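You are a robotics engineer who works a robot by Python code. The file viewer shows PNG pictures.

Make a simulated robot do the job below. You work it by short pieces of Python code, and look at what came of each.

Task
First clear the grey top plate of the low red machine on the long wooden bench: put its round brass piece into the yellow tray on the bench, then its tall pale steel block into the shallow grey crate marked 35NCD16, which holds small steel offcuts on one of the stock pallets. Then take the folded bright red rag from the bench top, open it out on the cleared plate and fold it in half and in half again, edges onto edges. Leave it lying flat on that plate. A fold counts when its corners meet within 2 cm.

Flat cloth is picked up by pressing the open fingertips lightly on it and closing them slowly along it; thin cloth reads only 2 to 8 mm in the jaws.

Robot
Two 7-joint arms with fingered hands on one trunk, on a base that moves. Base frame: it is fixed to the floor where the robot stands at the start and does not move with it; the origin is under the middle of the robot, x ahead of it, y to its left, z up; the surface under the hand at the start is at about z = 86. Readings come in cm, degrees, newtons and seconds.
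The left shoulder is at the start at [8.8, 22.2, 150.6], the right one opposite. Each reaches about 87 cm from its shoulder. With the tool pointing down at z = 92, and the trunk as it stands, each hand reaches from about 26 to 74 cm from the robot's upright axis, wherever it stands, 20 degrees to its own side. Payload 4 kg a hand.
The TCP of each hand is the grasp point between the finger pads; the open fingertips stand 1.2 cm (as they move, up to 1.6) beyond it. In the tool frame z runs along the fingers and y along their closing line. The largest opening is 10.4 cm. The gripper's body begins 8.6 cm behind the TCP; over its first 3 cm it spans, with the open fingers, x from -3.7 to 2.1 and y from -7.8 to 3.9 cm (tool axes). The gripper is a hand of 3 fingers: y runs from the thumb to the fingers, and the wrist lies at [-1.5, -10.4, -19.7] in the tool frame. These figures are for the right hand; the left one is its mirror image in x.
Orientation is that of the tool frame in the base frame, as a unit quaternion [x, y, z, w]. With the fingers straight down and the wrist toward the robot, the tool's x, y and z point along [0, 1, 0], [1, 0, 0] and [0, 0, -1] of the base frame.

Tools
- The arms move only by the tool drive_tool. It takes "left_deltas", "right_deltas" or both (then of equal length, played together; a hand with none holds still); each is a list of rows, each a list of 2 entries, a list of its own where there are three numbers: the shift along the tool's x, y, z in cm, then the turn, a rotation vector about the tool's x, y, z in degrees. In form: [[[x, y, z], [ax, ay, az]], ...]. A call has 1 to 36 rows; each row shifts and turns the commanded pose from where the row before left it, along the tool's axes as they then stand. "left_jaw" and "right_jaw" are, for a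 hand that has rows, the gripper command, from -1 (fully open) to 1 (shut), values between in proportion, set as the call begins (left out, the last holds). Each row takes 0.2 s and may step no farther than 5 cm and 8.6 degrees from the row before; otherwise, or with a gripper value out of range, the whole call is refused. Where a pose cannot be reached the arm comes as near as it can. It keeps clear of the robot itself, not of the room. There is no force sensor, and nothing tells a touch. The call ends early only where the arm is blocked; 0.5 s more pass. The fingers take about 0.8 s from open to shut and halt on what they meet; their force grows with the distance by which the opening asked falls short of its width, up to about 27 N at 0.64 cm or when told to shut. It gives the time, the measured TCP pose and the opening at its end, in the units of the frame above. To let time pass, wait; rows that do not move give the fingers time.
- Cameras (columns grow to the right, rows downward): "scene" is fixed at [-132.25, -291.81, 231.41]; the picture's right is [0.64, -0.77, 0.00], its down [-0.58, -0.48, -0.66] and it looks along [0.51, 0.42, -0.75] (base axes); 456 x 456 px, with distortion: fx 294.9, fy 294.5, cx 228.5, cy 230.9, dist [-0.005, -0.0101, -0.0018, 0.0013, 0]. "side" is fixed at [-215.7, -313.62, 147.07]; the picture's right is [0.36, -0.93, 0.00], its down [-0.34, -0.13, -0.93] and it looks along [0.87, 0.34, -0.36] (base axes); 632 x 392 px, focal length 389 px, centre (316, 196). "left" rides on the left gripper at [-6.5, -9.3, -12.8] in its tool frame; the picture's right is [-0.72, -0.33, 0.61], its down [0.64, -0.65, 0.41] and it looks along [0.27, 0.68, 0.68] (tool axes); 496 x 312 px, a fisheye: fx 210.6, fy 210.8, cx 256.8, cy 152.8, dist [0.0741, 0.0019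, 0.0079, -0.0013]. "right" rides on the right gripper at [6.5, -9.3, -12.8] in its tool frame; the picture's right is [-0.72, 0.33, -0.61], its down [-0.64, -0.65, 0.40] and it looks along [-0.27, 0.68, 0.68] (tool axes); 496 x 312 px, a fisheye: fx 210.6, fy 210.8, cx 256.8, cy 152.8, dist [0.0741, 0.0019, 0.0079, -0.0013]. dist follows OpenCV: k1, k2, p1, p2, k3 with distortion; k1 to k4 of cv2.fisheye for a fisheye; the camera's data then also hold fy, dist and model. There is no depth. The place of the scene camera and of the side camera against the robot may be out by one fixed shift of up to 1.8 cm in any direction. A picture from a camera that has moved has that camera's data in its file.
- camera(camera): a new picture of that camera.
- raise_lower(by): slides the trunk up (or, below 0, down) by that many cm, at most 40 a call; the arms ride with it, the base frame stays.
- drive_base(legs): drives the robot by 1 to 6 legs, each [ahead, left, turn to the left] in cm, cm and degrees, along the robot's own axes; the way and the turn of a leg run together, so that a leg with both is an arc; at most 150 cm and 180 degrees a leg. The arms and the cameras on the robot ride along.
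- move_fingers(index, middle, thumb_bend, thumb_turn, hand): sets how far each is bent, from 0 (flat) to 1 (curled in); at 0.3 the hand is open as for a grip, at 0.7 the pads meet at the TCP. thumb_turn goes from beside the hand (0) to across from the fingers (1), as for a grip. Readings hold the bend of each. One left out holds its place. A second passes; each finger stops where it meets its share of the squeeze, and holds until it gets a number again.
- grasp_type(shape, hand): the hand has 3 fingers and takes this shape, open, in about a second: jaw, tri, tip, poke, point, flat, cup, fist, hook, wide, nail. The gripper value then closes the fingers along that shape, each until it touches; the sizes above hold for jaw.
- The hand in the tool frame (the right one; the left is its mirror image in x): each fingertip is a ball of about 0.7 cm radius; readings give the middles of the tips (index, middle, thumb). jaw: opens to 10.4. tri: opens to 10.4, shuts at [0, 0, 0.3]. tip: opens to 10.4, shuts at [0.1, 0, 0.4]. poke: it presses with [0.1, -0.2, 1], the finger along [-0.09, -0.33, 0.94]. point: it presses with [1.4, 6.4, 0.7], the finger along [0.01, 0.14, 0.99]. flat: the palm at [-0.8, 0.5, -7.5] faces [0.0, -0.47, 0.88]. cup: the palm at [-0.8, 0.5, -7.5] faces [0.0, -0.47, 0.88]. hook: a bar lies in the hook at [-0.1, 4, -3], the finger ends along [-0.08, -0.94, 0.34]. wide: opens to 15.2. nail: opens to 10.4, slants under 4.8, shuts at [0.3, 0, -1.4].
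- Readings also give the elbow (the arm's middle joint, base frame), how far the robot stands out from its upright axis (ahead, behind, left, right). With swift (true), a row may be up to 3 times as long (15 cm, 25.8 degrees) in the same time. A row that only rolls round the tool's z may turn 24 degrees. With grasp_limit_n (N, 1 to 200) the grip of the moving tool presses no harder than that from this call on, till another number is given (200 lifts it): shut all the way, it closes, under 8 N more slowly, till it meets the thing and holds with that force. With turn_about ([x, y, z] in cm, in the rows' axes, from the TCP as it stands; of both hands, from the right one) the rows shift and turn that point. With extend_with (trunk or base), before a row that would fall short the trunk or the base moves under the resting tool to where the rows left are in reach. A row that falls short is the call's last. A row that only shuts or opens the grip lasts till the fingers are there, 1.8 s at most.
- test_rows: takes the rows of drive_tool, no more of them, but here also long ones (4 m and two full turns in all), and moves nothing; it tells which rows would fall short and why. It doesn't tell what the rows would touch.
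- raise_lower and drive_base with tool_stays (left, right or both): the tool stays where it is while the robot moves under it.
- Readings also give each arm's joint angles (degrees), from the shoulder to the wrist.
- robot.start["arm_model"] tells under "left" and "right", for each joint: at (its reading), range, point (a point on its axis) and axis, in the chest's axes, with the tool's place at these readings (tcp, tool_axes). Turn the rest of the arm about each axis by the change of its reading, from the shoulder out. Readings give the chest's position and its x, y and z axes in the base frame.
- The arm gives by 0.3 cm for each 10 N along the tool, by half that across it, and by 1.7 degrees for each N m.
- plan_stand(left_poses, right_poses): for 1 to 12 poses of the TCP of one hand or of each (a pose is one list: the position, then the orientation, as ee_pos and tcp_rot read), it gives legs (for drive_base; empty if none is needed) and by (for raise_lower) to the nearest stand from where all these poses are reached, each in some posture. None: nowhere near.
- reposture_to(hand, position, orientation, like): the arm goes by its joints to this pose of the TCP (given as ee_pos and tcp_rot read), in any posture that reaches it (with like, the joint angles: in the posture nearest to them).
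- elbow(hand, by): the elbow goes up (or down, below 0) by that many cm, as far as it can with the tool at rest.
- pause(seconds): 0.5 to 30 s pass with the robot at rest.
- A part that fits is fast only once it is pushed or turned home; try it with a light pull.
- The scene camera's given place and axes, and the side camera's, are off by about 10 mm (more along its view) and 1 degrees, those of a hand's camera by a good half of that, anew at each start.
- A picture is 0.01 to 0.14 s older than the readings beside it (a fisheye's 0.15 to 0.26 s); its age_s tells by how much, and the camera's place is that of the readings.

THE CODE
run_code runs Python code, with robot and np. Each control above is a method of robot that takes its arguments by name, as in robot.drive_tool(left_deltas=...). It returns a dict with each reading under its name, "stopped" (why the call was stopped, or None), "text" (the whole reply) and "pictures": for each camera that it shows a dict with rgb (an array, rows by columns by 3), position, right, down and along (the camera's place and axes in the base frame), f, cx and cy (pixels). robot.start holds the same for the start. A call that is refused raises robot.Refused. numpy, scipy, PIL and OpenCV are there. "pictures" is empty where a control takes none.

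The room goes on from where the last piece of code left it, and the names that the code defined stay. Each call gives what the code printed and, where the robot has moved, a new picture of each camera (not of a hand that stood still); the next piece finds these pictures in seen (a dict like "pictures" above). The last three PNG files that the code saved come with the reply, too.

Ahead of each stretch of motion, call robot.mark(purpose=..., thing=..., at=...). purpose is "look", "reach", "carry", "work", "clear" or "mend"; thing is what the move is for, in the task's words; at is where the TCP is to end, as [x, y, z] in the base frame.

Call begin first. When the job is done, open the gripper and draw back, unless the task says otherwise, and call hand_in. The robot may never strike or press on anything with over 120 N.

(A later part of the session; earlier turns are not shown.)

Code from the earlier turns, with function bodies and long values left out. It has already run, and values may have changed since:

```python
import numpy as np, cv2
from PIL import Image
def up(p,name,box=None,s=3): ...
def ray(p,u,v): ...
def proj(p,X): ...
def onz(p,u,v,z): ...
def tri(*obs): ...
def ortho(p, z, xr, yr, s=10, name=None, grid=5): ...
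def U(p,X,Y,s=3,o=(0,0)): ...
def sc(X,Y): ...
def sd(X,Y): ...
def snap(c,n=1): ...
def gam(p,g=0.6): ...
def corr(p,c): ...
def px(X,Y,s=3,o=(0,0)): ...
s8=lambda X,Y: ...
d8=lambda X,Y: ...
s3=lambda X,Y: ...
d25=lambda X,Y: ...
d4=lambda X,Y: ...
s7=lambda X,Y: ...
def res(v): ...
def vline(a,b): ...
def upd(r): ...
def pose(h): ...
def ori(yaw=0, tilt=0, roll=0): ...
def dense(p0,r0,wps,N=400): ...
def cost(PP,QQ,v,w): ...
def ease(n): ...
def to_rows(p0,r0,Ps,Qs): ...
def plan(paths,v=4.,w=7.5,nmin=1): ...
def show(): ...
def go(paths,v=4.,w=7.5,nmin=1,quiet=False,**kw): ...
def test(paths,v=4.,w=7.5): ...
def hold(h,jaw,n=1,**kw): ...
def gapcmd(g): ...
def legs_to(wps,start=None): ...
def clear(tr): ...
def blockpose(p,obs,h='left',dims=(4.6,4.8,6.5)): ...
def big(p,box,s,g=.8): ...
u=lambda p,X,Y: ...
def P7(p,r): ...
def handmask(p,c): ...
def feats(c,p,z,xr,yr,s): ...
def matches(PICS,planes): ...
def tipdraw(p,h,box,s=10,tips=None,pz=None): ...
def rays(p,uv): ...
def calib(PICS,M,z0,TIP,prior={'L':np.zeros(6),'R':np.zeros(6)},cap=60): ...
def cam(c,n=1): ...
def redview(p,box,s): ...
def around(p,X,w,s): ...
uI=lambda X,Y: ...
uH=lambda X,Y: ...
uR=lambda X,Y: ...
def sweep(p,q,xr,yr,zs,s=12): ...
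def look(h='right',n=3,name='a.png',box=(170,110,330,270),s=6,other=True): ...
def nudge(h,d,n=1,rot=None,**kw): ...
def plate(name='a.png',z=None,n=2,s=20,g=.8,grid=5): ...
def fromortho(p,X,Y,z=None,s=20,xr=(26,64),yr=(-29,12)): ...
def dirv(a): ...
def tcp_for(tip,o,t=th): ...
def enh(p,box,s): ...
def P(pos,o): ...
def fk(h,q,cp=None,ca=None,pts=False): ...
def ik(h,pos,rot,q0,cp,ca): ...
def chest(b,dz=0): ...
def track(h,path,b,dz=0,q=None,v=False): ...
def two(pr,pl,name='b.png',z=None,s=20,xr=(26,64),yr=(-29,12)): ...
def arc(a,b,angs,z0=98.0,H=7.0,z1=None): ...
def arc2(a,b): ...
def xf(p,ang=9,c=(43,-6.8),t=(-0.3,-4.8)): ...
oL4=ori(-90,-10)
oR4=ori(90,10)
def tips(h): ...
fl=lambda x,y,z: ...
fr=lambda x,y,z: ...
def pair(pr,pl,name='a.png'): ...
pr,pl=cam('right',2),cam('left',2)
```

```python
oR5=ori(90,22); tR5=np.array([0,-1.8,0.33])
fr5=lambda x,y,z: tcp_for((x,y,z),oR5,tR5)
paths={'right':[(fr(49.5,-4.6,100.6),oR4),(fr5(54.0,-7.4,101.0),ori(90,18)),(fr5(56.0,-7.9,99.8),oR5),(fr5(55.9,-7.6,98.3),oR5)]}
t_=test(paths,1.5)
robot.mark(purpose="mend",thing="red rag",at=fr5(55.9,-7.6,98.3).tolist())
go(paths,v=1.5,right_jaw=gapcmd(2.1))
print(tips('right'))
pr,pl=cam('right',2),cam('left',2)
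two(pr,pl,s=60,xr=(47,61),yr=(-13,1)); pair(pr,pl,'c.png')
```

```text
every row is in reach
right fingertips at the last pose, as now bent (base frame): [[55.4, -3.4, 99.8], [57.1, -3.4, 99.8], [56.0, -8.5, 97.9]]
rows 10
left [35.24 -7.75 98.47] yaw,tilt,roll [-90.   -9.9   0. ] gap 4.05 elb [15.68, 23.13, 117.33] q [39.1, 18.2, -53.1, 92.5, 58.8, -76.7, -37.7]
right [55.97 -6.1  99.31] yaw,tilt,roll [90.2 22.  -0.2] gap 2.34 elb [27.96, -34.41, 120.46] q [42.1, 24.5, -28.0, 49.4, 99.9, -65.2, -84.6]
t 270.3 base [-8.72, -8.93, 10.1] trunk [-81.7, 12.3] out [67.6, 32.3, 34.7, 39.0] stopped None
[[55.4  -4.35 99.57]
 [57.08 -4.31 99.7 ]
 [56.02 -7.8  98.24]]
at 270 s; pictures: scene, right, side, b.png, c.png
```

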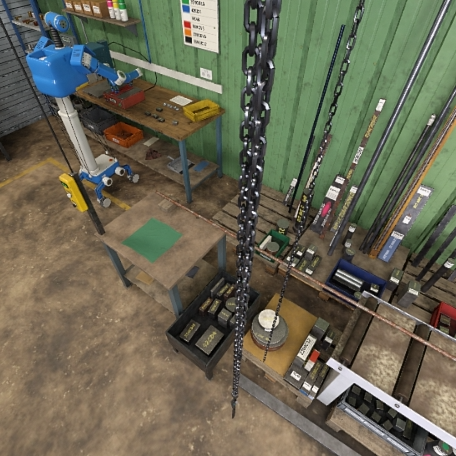

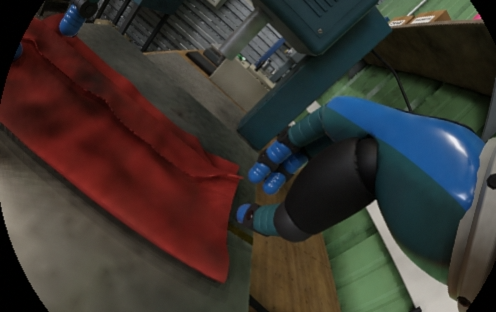

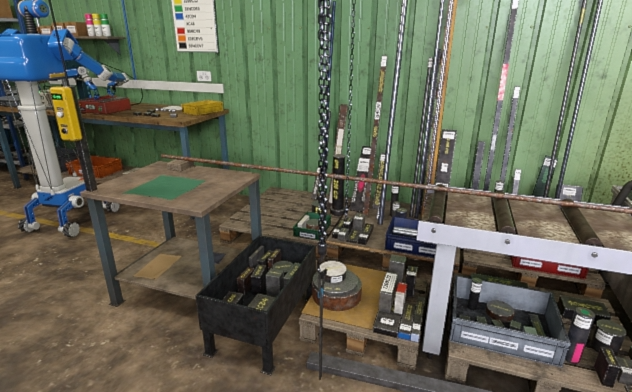

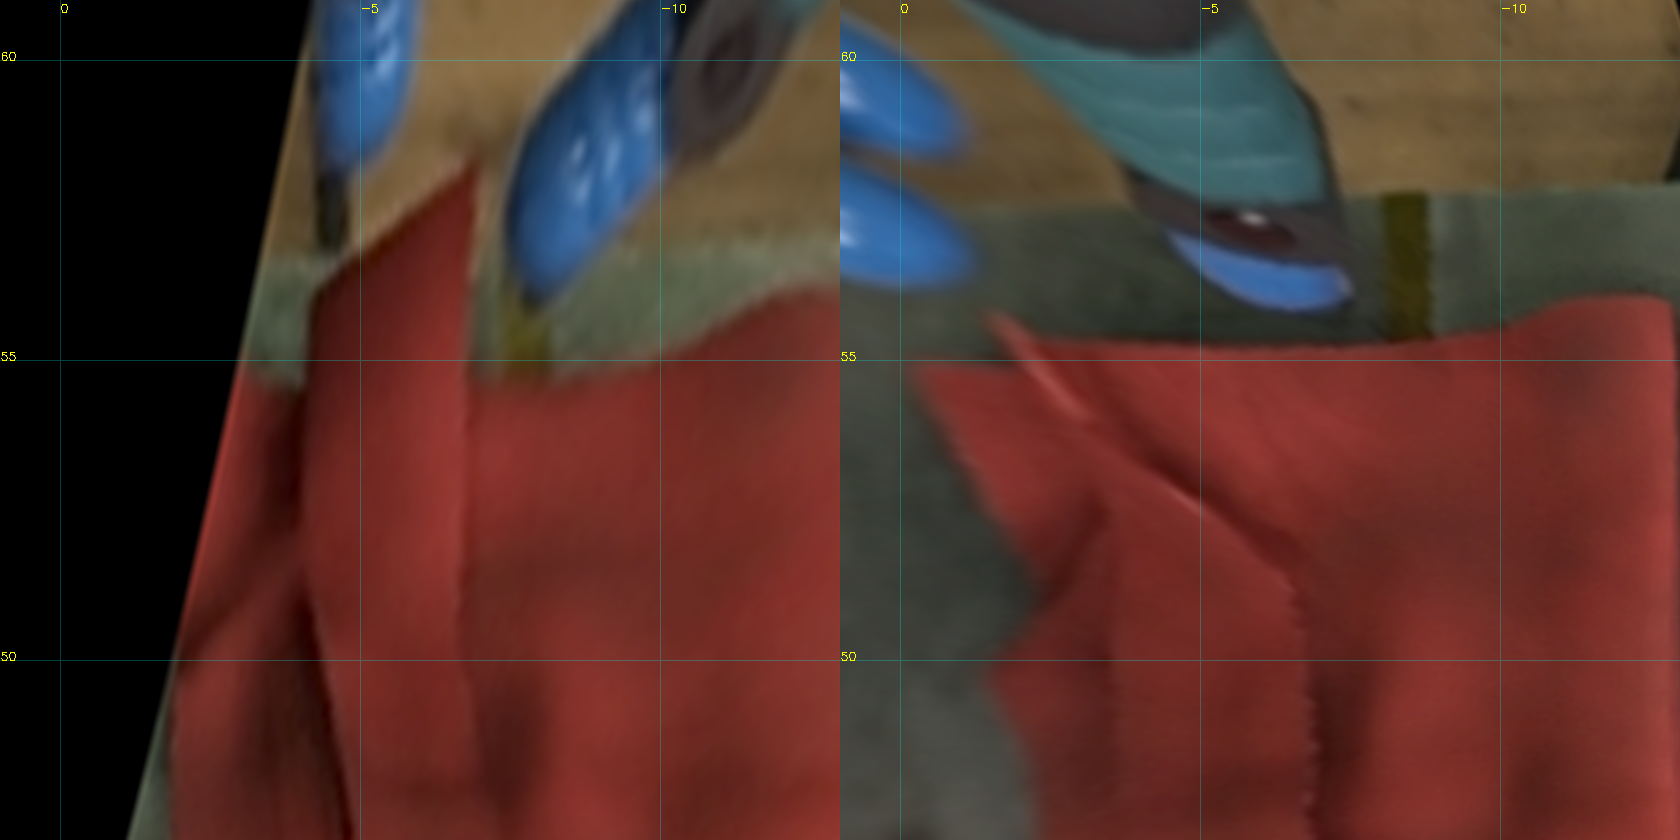

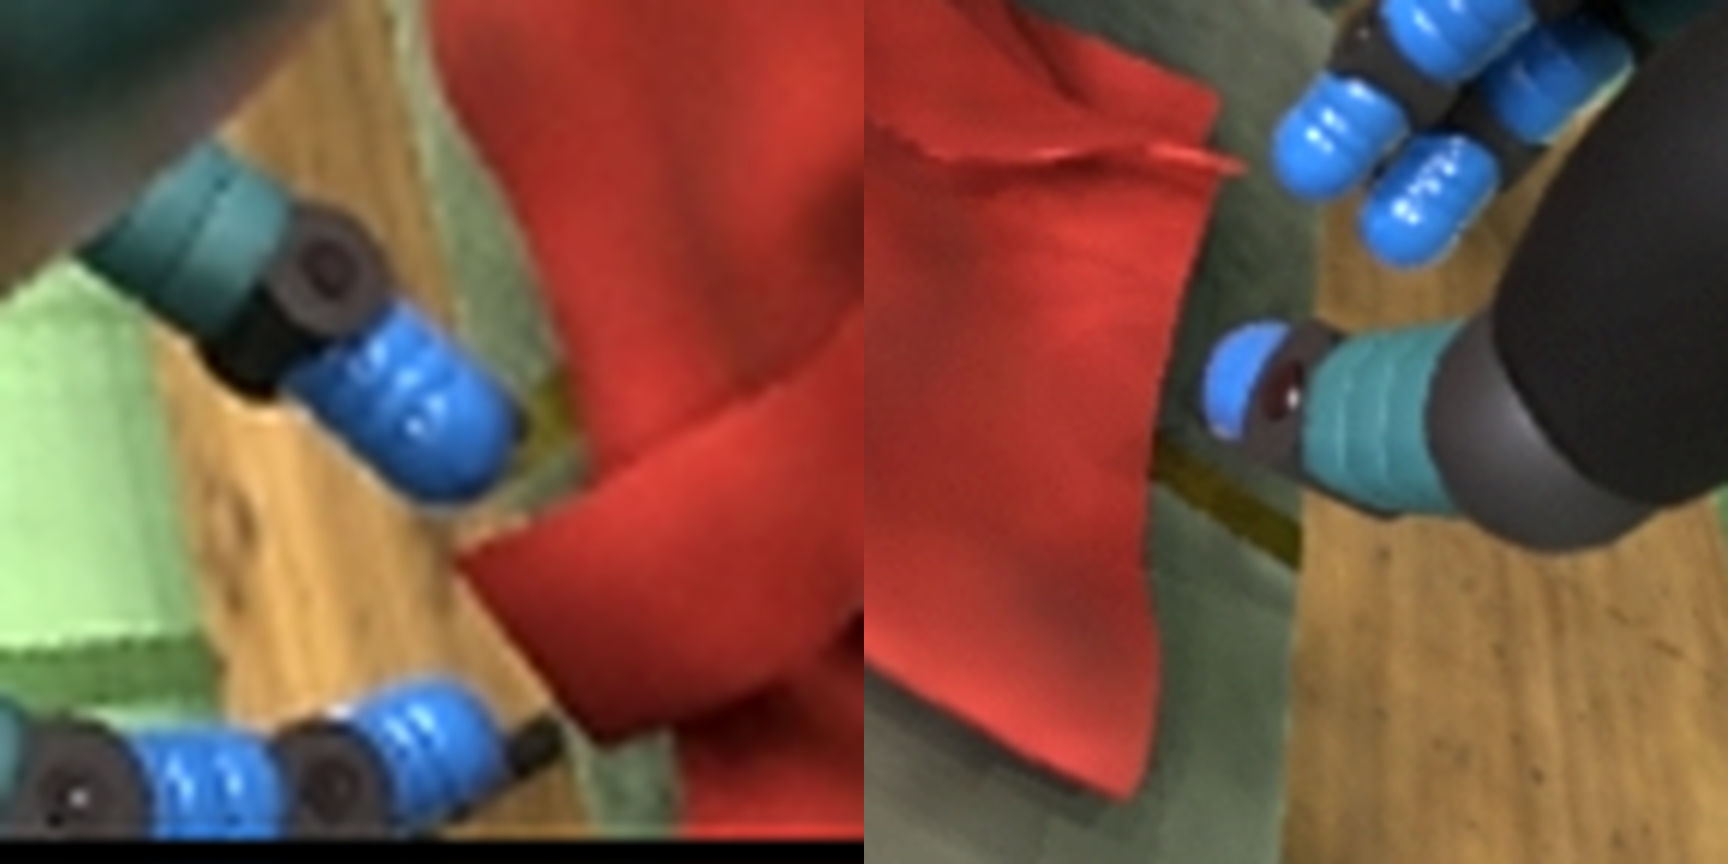

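```python
robot.mark(purpose="mend",thing="red rag",at=fr5(53.85,-6.25,98.3).tolist())
go({'right':[(fr5(55.2,-6.4,98.25),oR5),(fr5(53.85,-6.25,98.3),oR5)]},v=0.9)
print(tips('right'))
prA=cam('right',1)
hold('right',1,3,grasp_limit_n=5); show()
pr,pl=cam('right',1),cam('left',1)
two(pr,pl,s=30,xr=(29,60),yr=(-20,4)); pair(pr,pl,'c.png'); redview(prA,(180,130,324,274),6).save('a.png')
```

```text
rows 5
left [35.24 -7.75 98.47] yaw,tilt,roll [-90.   -9.9   0. ] gap 4.05 elb [15.68, 23.13, 117.33] q [39.1, 18.2, -53.1, 92.5, 58.8, -76.7, -37.7]
right [53.83 -4.63 99.26] yaw,tilt,roll [90.3 22.5  0.3] gap 2.34 elb [26.68, -35.25, 119.31] q [38.6, 25.0, -28.9, 57.1, 98.0, -62.8, -80.0]
t 272.0 base [-8.72, -8.93, 10.1] trunk [-81.7, 12.3] out [66.0, 32.3, 34.7, 39.8] stopped None
[[53.26 -2.89 99.54]
 [54.94 -2.84 99.66]
 [53.87 -6.33 98.18]]
left [35.24 -7.75 98.47] yaw,tilt,roll [-90.   -9.9   0. ] gap 4.05 elb [15.68, 23.13, 117.33] q [39.1, 18.2, -53.1, 92.5, 58.8, -76.7, -37.7]
right [53.83 -4.63 99.27] yaw,tilt,roll [90.3 22.5  0.3] gap 0.01 elb [26.47, -34.9, 119.3] q [38.6, 25.0, -28.9, 57.0, 98.0, -62.8, -80.0]
t 274.1 base [-8.72, -8.93, 10.1] trunk [-81.7, 12.3] out [66.0, 32.3, 34.7, 39.8] stopped None
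at 275 s; pictures: scene, right, side, b.png, c.png, a.png
```

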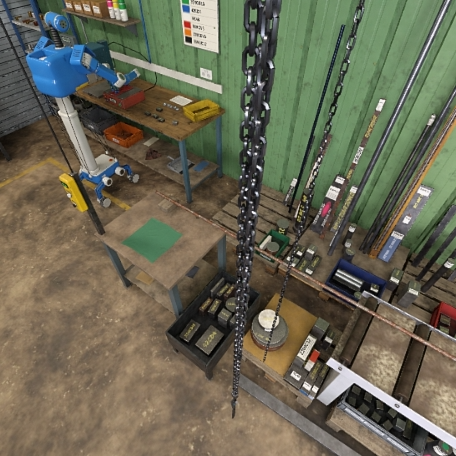

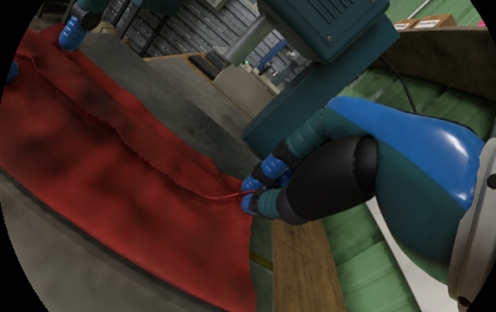

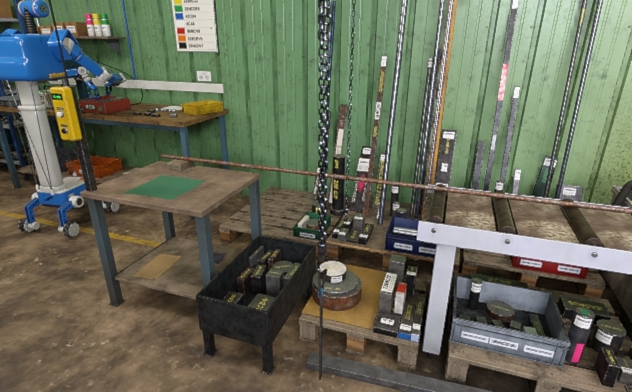

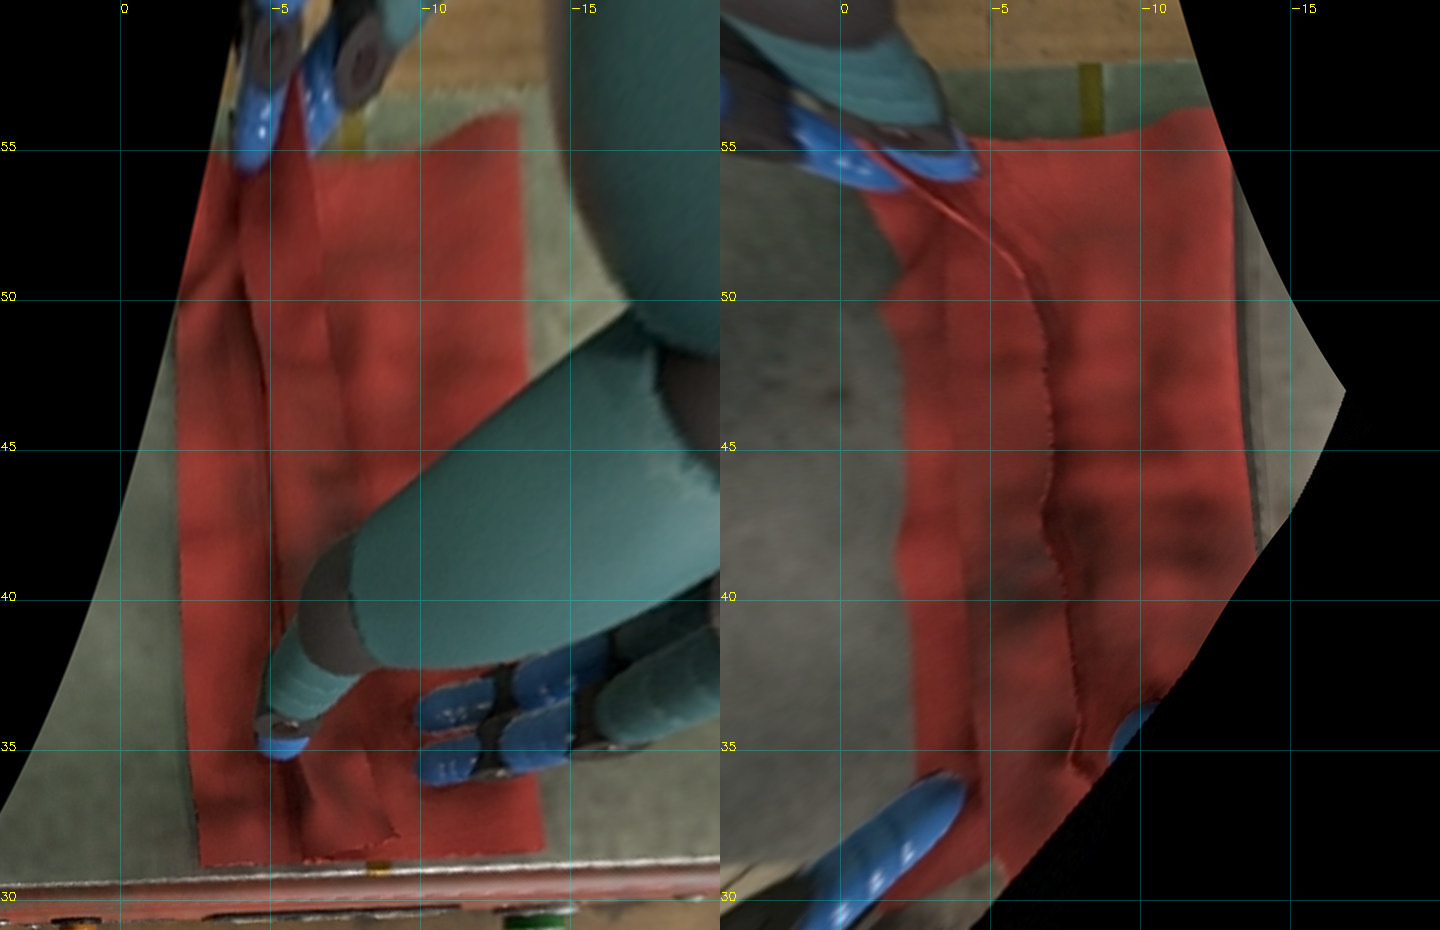

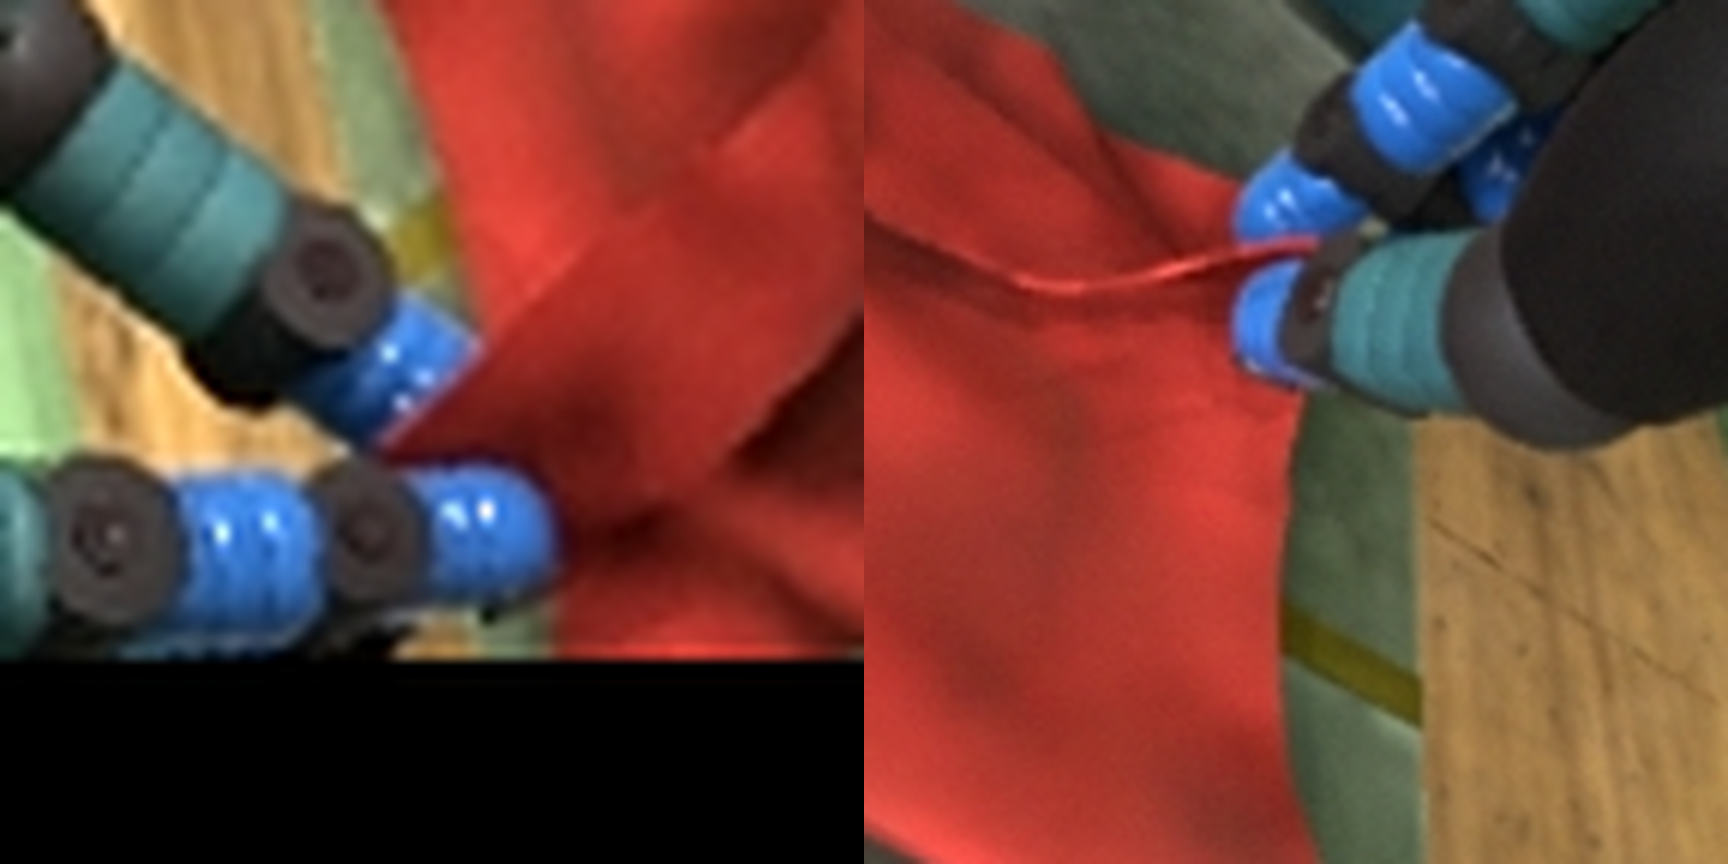

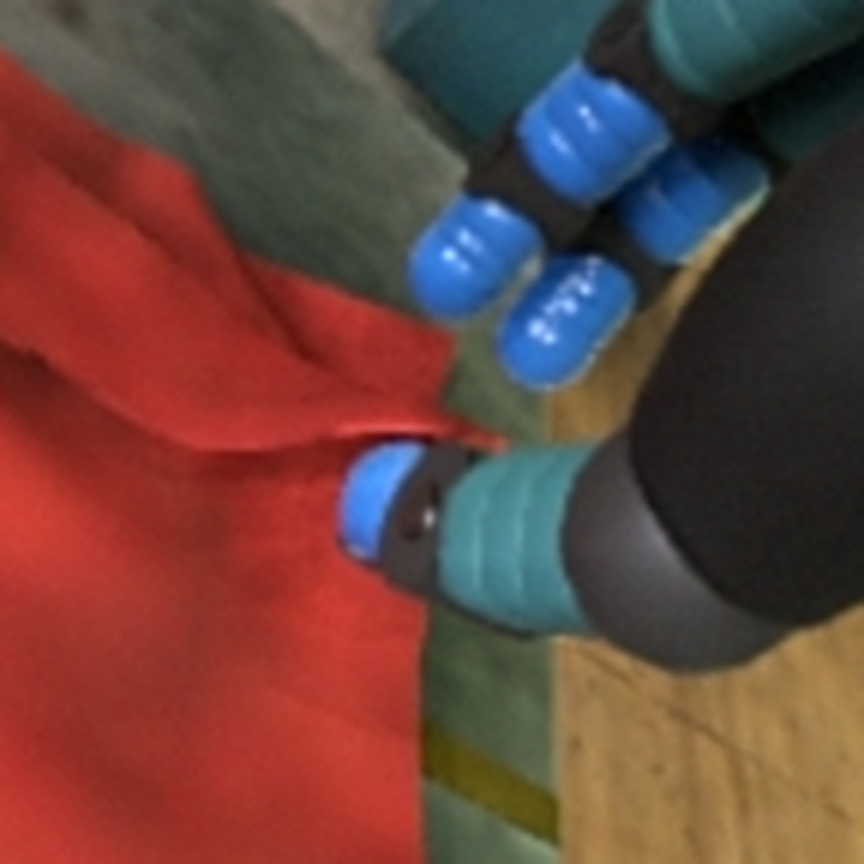

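```python
robot.mark(purpose="mend",thing="red rag",at=[53.9,-4.4,102.8])
go({'right':[((53.9,-4.0,100.6),ori(90,12)),((53.9,-4.4,102.8),ori(90,-5))]},v=1.2,w=6)
pr,pl=cam('right',1),cam('left',1)
two(pr,pl,s=30,xr=(29,60),yr=(-20,4))
def wide(pr,pl,name='c.png'): Image.fromarray(np.hstack([np.array(redview(pl,(110,90,370,312),4)),np.array(redview(pr,(0,40,290,262),4))])).save(name)
wide(pr,pl)
```

```text
rows 6
left [35.24 -7.74 98.48] yaw,tilt,roll [-90.   -9.8   0. ] gap 4.02 elb [15.63, 23.44, 117.44] q [39.1, 18.2, -53.2, 92.5, 58.8, -76.7, -37.7]
right [ 54.04  -4.42 102.74] yaw,tilt,roll [89.8 -5.  -0. ] gap 0.01 elb [30.89, -34.21, 125.14] q [51.8, 29.2, -45.4, 66.2, 78.7, -67.8, -48.6]
t 276.3 base [-8.72, -8.93, 10.1] trunk [-81.7, 12.3] out [68.3, 32.3, 34.7, 40.0] stopped None
at 276 s; pictures: scene, right, side, b.png
```

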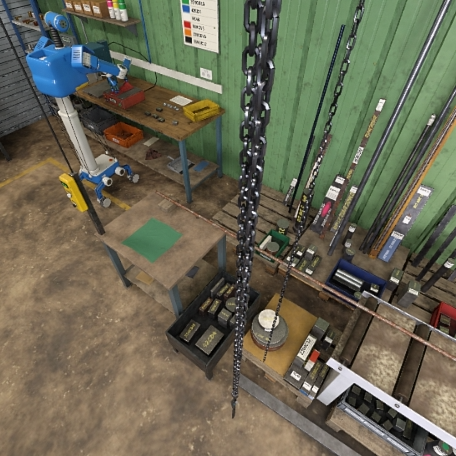

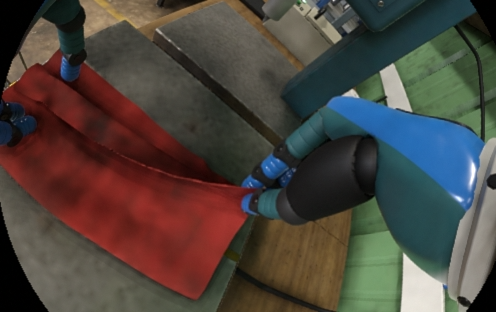

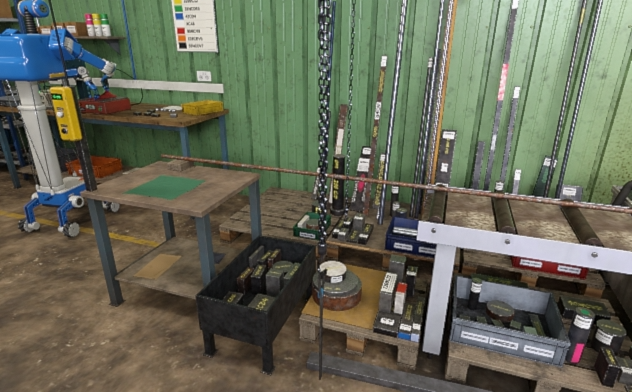

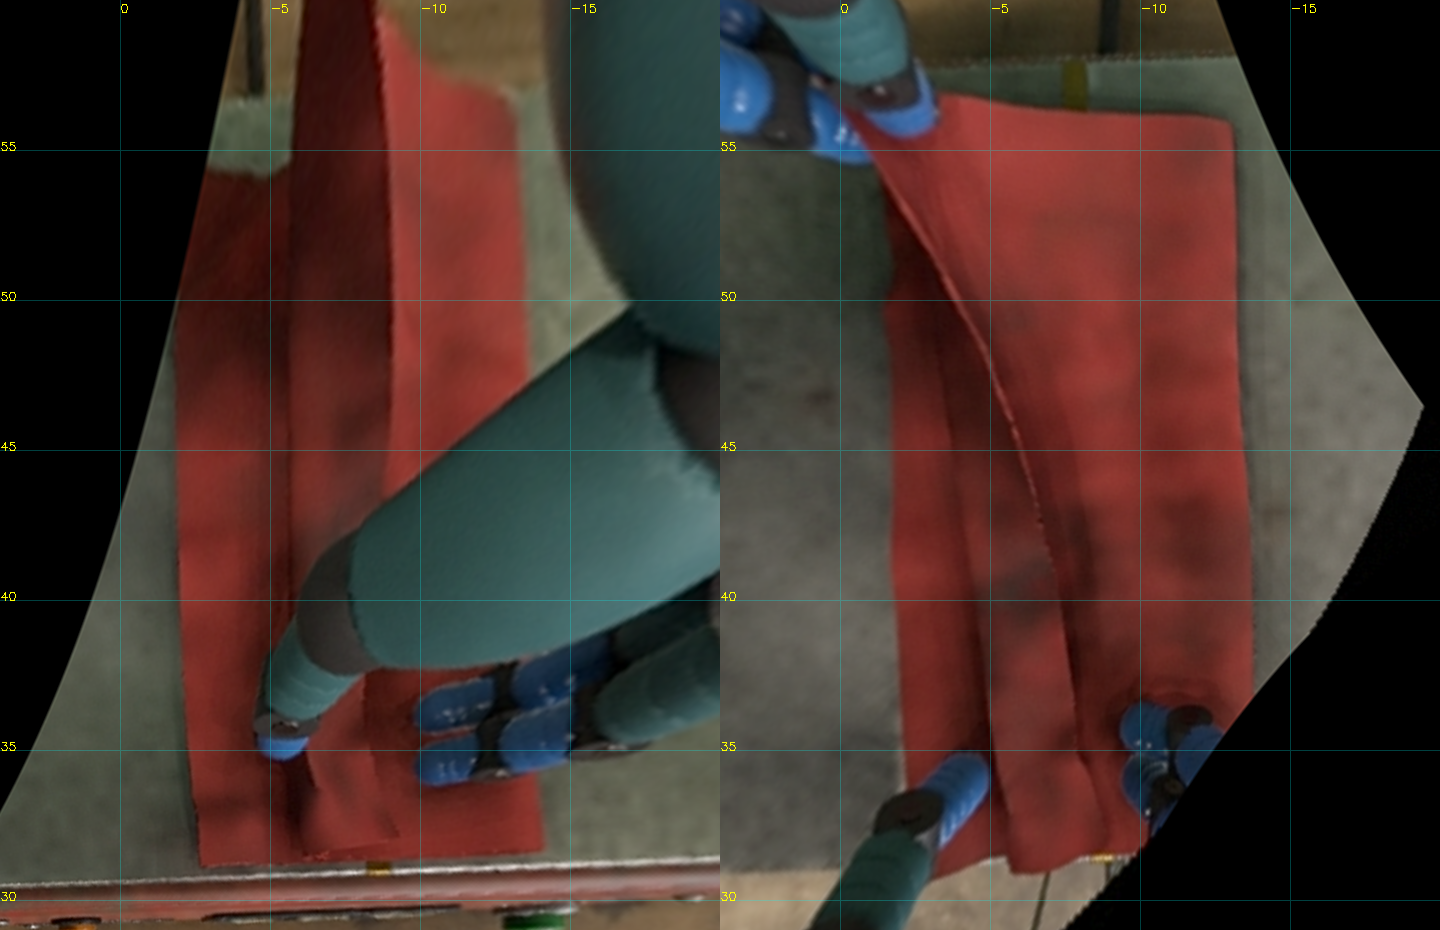

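```python
oL5=ori(-90,-22); tL5=np.array([-0.52,2.3,0.35])
fl5=lambda x,y,z: tcp_for((x,y,z),oL5,tL5)
paths={'left':[(fl(34.9,-10.3,98.8),oL4),(fl5(38.0,-10.0,98.9),oL5),(fl5(38.0,-9.8,98.3),oL5)],'right':[((53.7,-5.0,103.6),ori(90,-5)),((53.5,-5.6,104.4),ori(90,-5)),((53.5,-5.6,104.4),ori(90,-5))]}
t_=test(paths,1.5)
if 'every row' in t_['text']:
    robot.mark(purpose="mend",thing="red rag",at=fl5(38.0,-9.8,98.3).tolist())
    go(paths,v=1.5,w=5,left_jaw=gapcmd(3.1))
    print(tips('left'))
    pr,pl=cam('right',1),cam('left',1)
    two(pr,pl,s=30,xr=(29,60),yr=(-20,4)); wide(pr,pl,'a.png')
```

```text
every row is in reach
left fingertips at the last pose, as now bent (base frame): [[37.9, -10.1, 97.8], [39.6, -10.2, 97.9], [38.5, -5.1, 100.0]]
right fingertips at the last pose, as now bent (base frame): [[52.8, -5.2, 103.8], [54.5, -5.6, 104.0], [53.4, -6.4, 104.1]]
rows 5
left [38.41 -7.9  99.14] yaw,tilt,roll [-90.  -22.6  -0.2] gap 3.1 elb [19.73, 19.28, 120.73] q [48.7, 12.0, -57.0, 81.9, 55.4, -83.7, -34.2]
right [ 53.45  -5.54 104.44] yaw,tilt,roll [89.8 -5.  -0. ] gap 0.01 elb [31.04, -36.1, 125.49] q [50.9, 32.1, -44.4, 71.1, 79.1, -69.4, -46.5]
t 277.8 base [-8.72, -8.93, 10.1] trunk [-81.7, 12.3] out [67.7, 32.3, 30.3, 41.8] stopped None
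[[37.78 -9.85 97.92]
 [39.46 -9.94 97.96]
 [38.45 -5.56 99.77]]
at 278 s; pictures: scene, right, left, side, b.png
```

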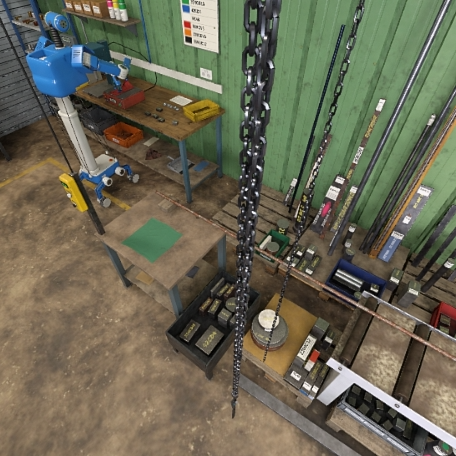

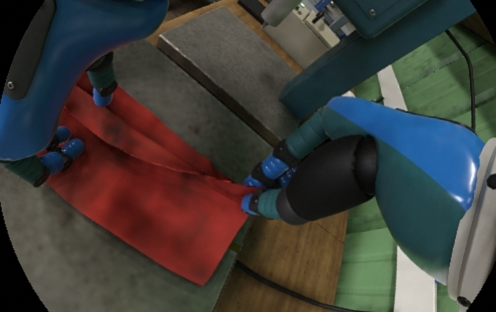

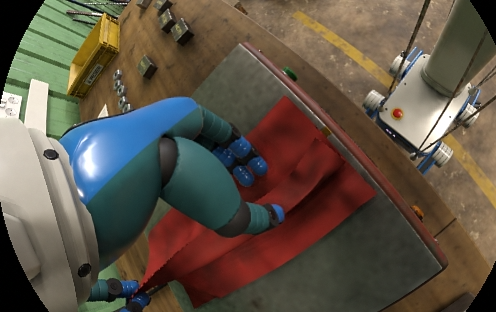

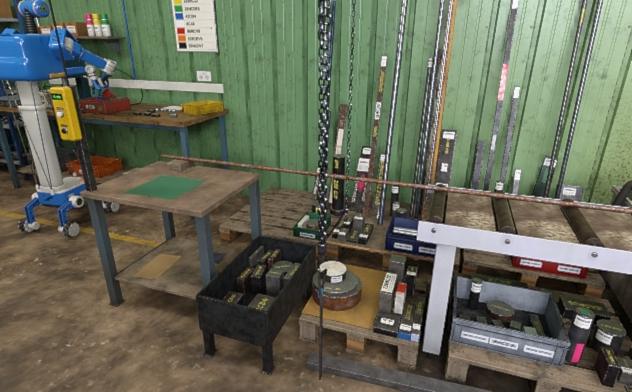

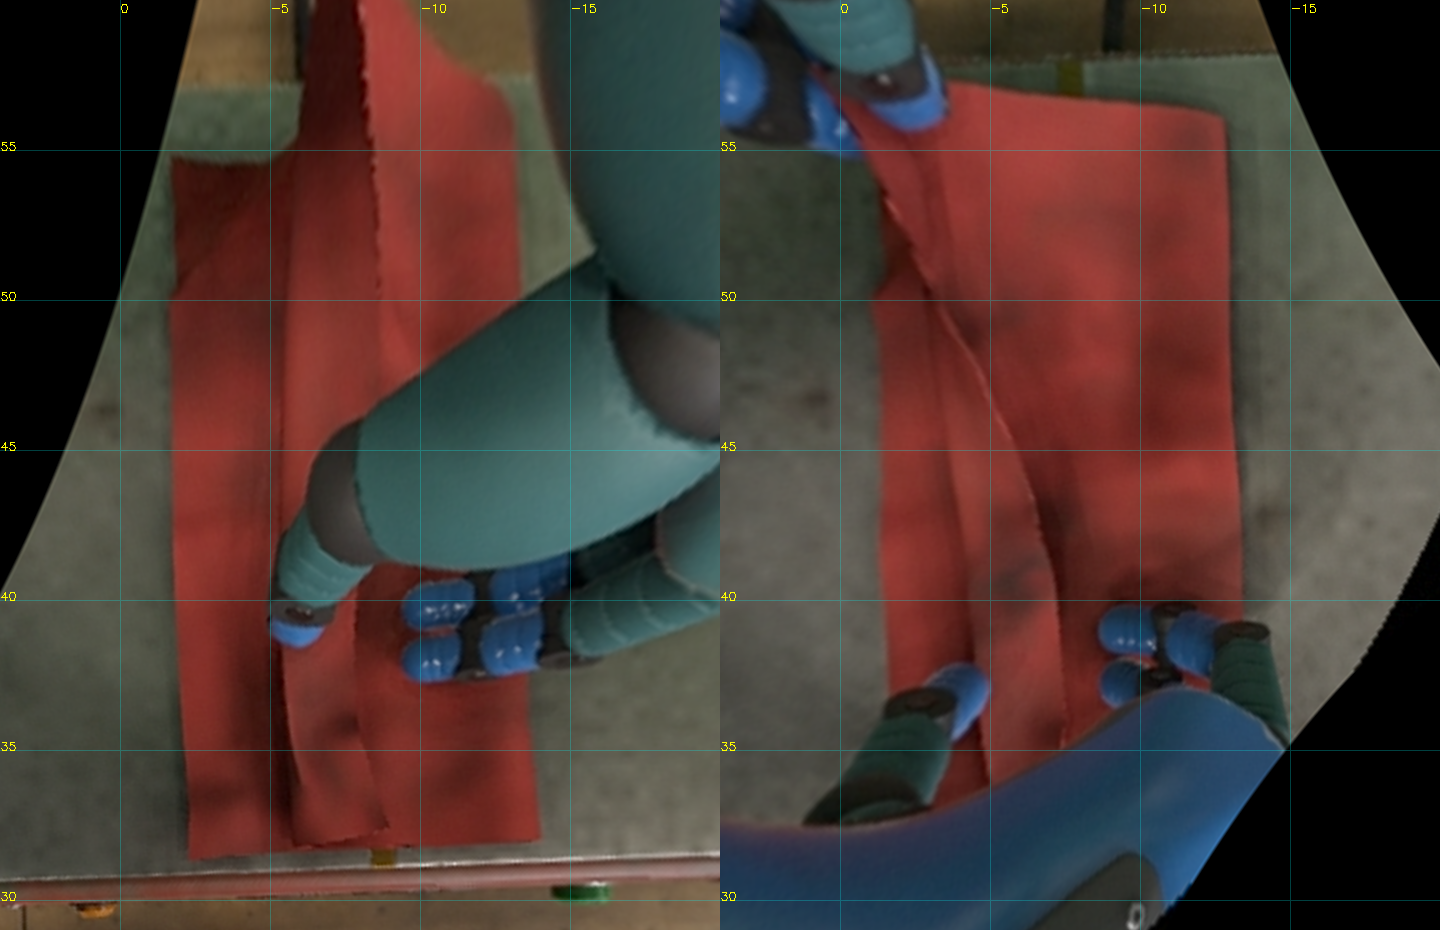

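```python
paths={'left':[(fl5(38.0,-10.2,100.0),oL5),(fl5(38.0,-10.5,100.6),ori(-90,-15))],'right':[((53.9,-4.0,102.2),ori(90,-12)),((54.1,-3.3,99.9),ori(90,-22))]}
t_=test(paths,1.5)
if 'every row' in t_['text']:
    robot.mark(purpose="mend",thing="red rag",at=[54.1,-3.3,99.9])
    go(paths,v=1.5,w=6)
    print(tips('left'),tips('right'))
    pr,pl=cam('right',1),cam('left',1)
    two(pr,pl,s=30,xr=(29,60),yr=(-20,4)); wide(pr,pl,'w1.png')
```

```text
every row is in reach
left fingertips at the last pose, as now bent (base frame): [[38.0, -10.5, 100.9], [39.7, -10.5, 100.9], [38.6, -6.0, 102.2]]
right fingertips at the last pose, as now bent (base frame): [[53.5, -3.2, 99.2], [55.2, -3.5, 99.5], [54.1, -4.2, 99.8]]
rows 5
left [ 38.56  -8.38 101.87] yaw,tilt,roll [-89.8 -14.8   0.1] gap 3.1 elb [18.98, 21.17, 120.23] q [46.7, 14.7, -52.4, 87.2, 59.2, -82.0, -35.7]
right [54.1  -3.38 99.9 ] yaw,tilt,roll [ 90.2 -22.3  -0.1] gap 0.01 elb [32.44, -27.55, 127.11] q [60.0, 20.1, -54.6, 53.2, 69.6, -73.2, -43.4]
t 279.5 base [-8.72, -8.94, 10.1] trunk [-81.7, 12.3] out [69.7, 32.3, 31.8, 33.7] stopped None
[[ 37.94 -10.48 100.92]
 [ 39.62 -10.56 100.98]
 [ 38.59  -5.98 102.17]] [[53.46 -3.18 99.31]
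 [55.23 -3.51 99.51]
 [54.02 -4.28 99.79]]
at 279 s; pictures: scene, right, left, side, b.png
```

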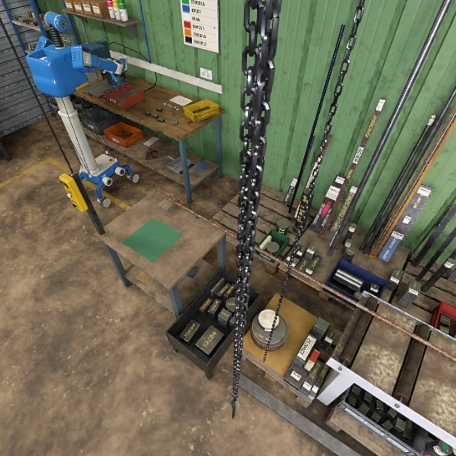

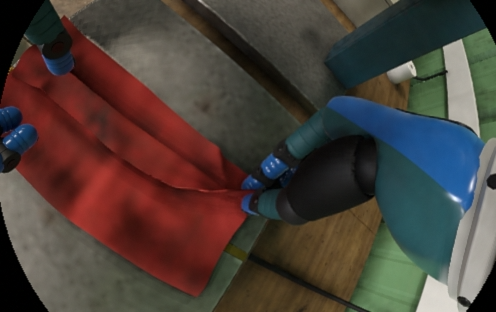

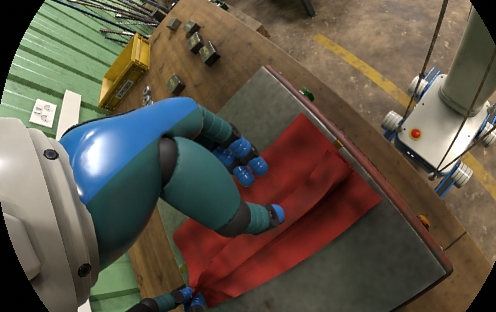

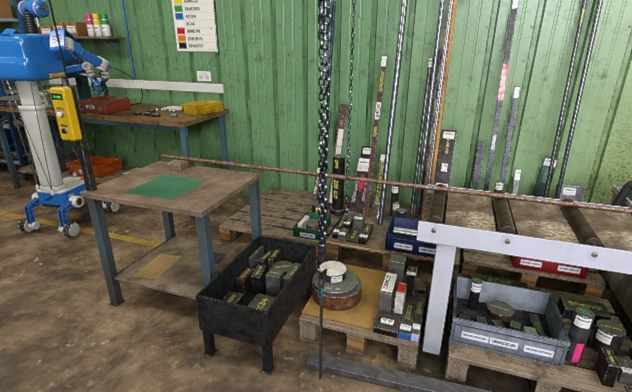

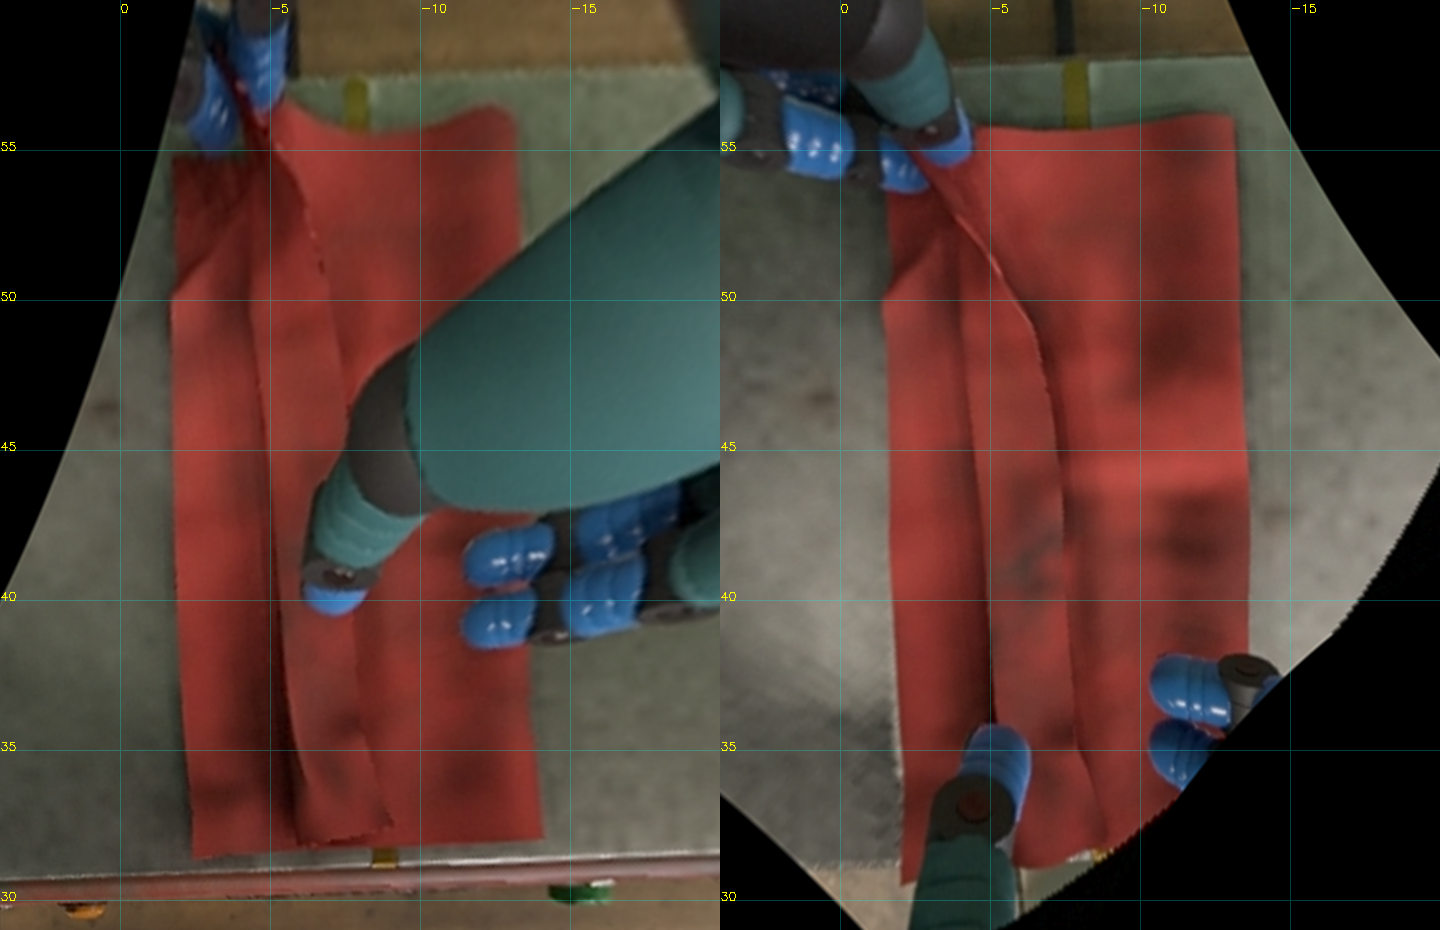

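```python
oL6=ori(-90,-14)
fl6=lambda x,y,z: tcp_for((x,y,z),oL6,tL5)
paths={'left':[(fl6(40.5,-11.0,101.6),oL6),(fl6(43.4,-10.6,101.0),oL6),(fl6(43.4,-10.0,100.0),oL6)],'right':[((53.8,-4.6,102.8),ori(90,-10)),((53.4,-6.0,104.9),ori(92,-2)),((53.4,-6.0,104.9),ori(92,-2))]}
t_=test(paths,1.5)
if 'every row' in t_['text']:
    robot.mark(purpose="mend",thing="red rag",at=fl6(43.4,-10.0,100.0).tolist())
    go(paths,v=1.6,w=6)
    print(tips('left'),tips('right'))
    pr,pl=cam('right',1),cam('left',1)
    two(pr,pl,s=30,xr=(29,60),yr=(-20,4)); wide(pr,pl,'w2.png')
    print(pl['position'],pr['position'])
```

```text
every row is in reach
left fingertips at the last pose, as now bent (base frame): [[43.3, -10.0, 100.0], [45.0, -10.0, 100.0], [43.9, -5.5, 101.2]]
right fingertips at the last pose, as now bent (base frame): [[52.8, -5.6, 104.3], [54.5, -5.9, 104.4], [53.4, -6.8, 104.5]]
rows 6
left [ 44.12  -7.92 100.96] yaw,tilt,roll [-90.4 -14.    0.2] gap 3.1 elb [21.08, 18.76, 121.96] q [51.6, 10.9, -50.2, 71.5, 62.7, -78.8, -45.9]
right [ 53.37  -6.   104.82] yaw,tilt,roll [92.1 -2.  -0.2] gap 0.01 elb [30.72, -36.54, 124.98] q [49.3, 32.7, -41.9, 71.6, 81.5, -69.9, -50.9]
t 281.2 base [-8.72, -8.93, 10.1] trunk [-81.7, 12.3] out [67.5, 32.3, 30.3, 42.4] stopped None
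[[ 43.48 -10.03 100.04]
 [ 45.16 -10.12 100.11]
 [ 44.17  -5.51 101.23]] [[ 52.72  -5.63 104.33]
 [ 54.5   -5.95 104.41]
 [ 53.32  -6.81 104.41]]
[ 37.64  -1.64 115.7 ] [ 47.2  -14.99 117.45]
at 282 s; pictures: scene, right, left, side, b.png
```

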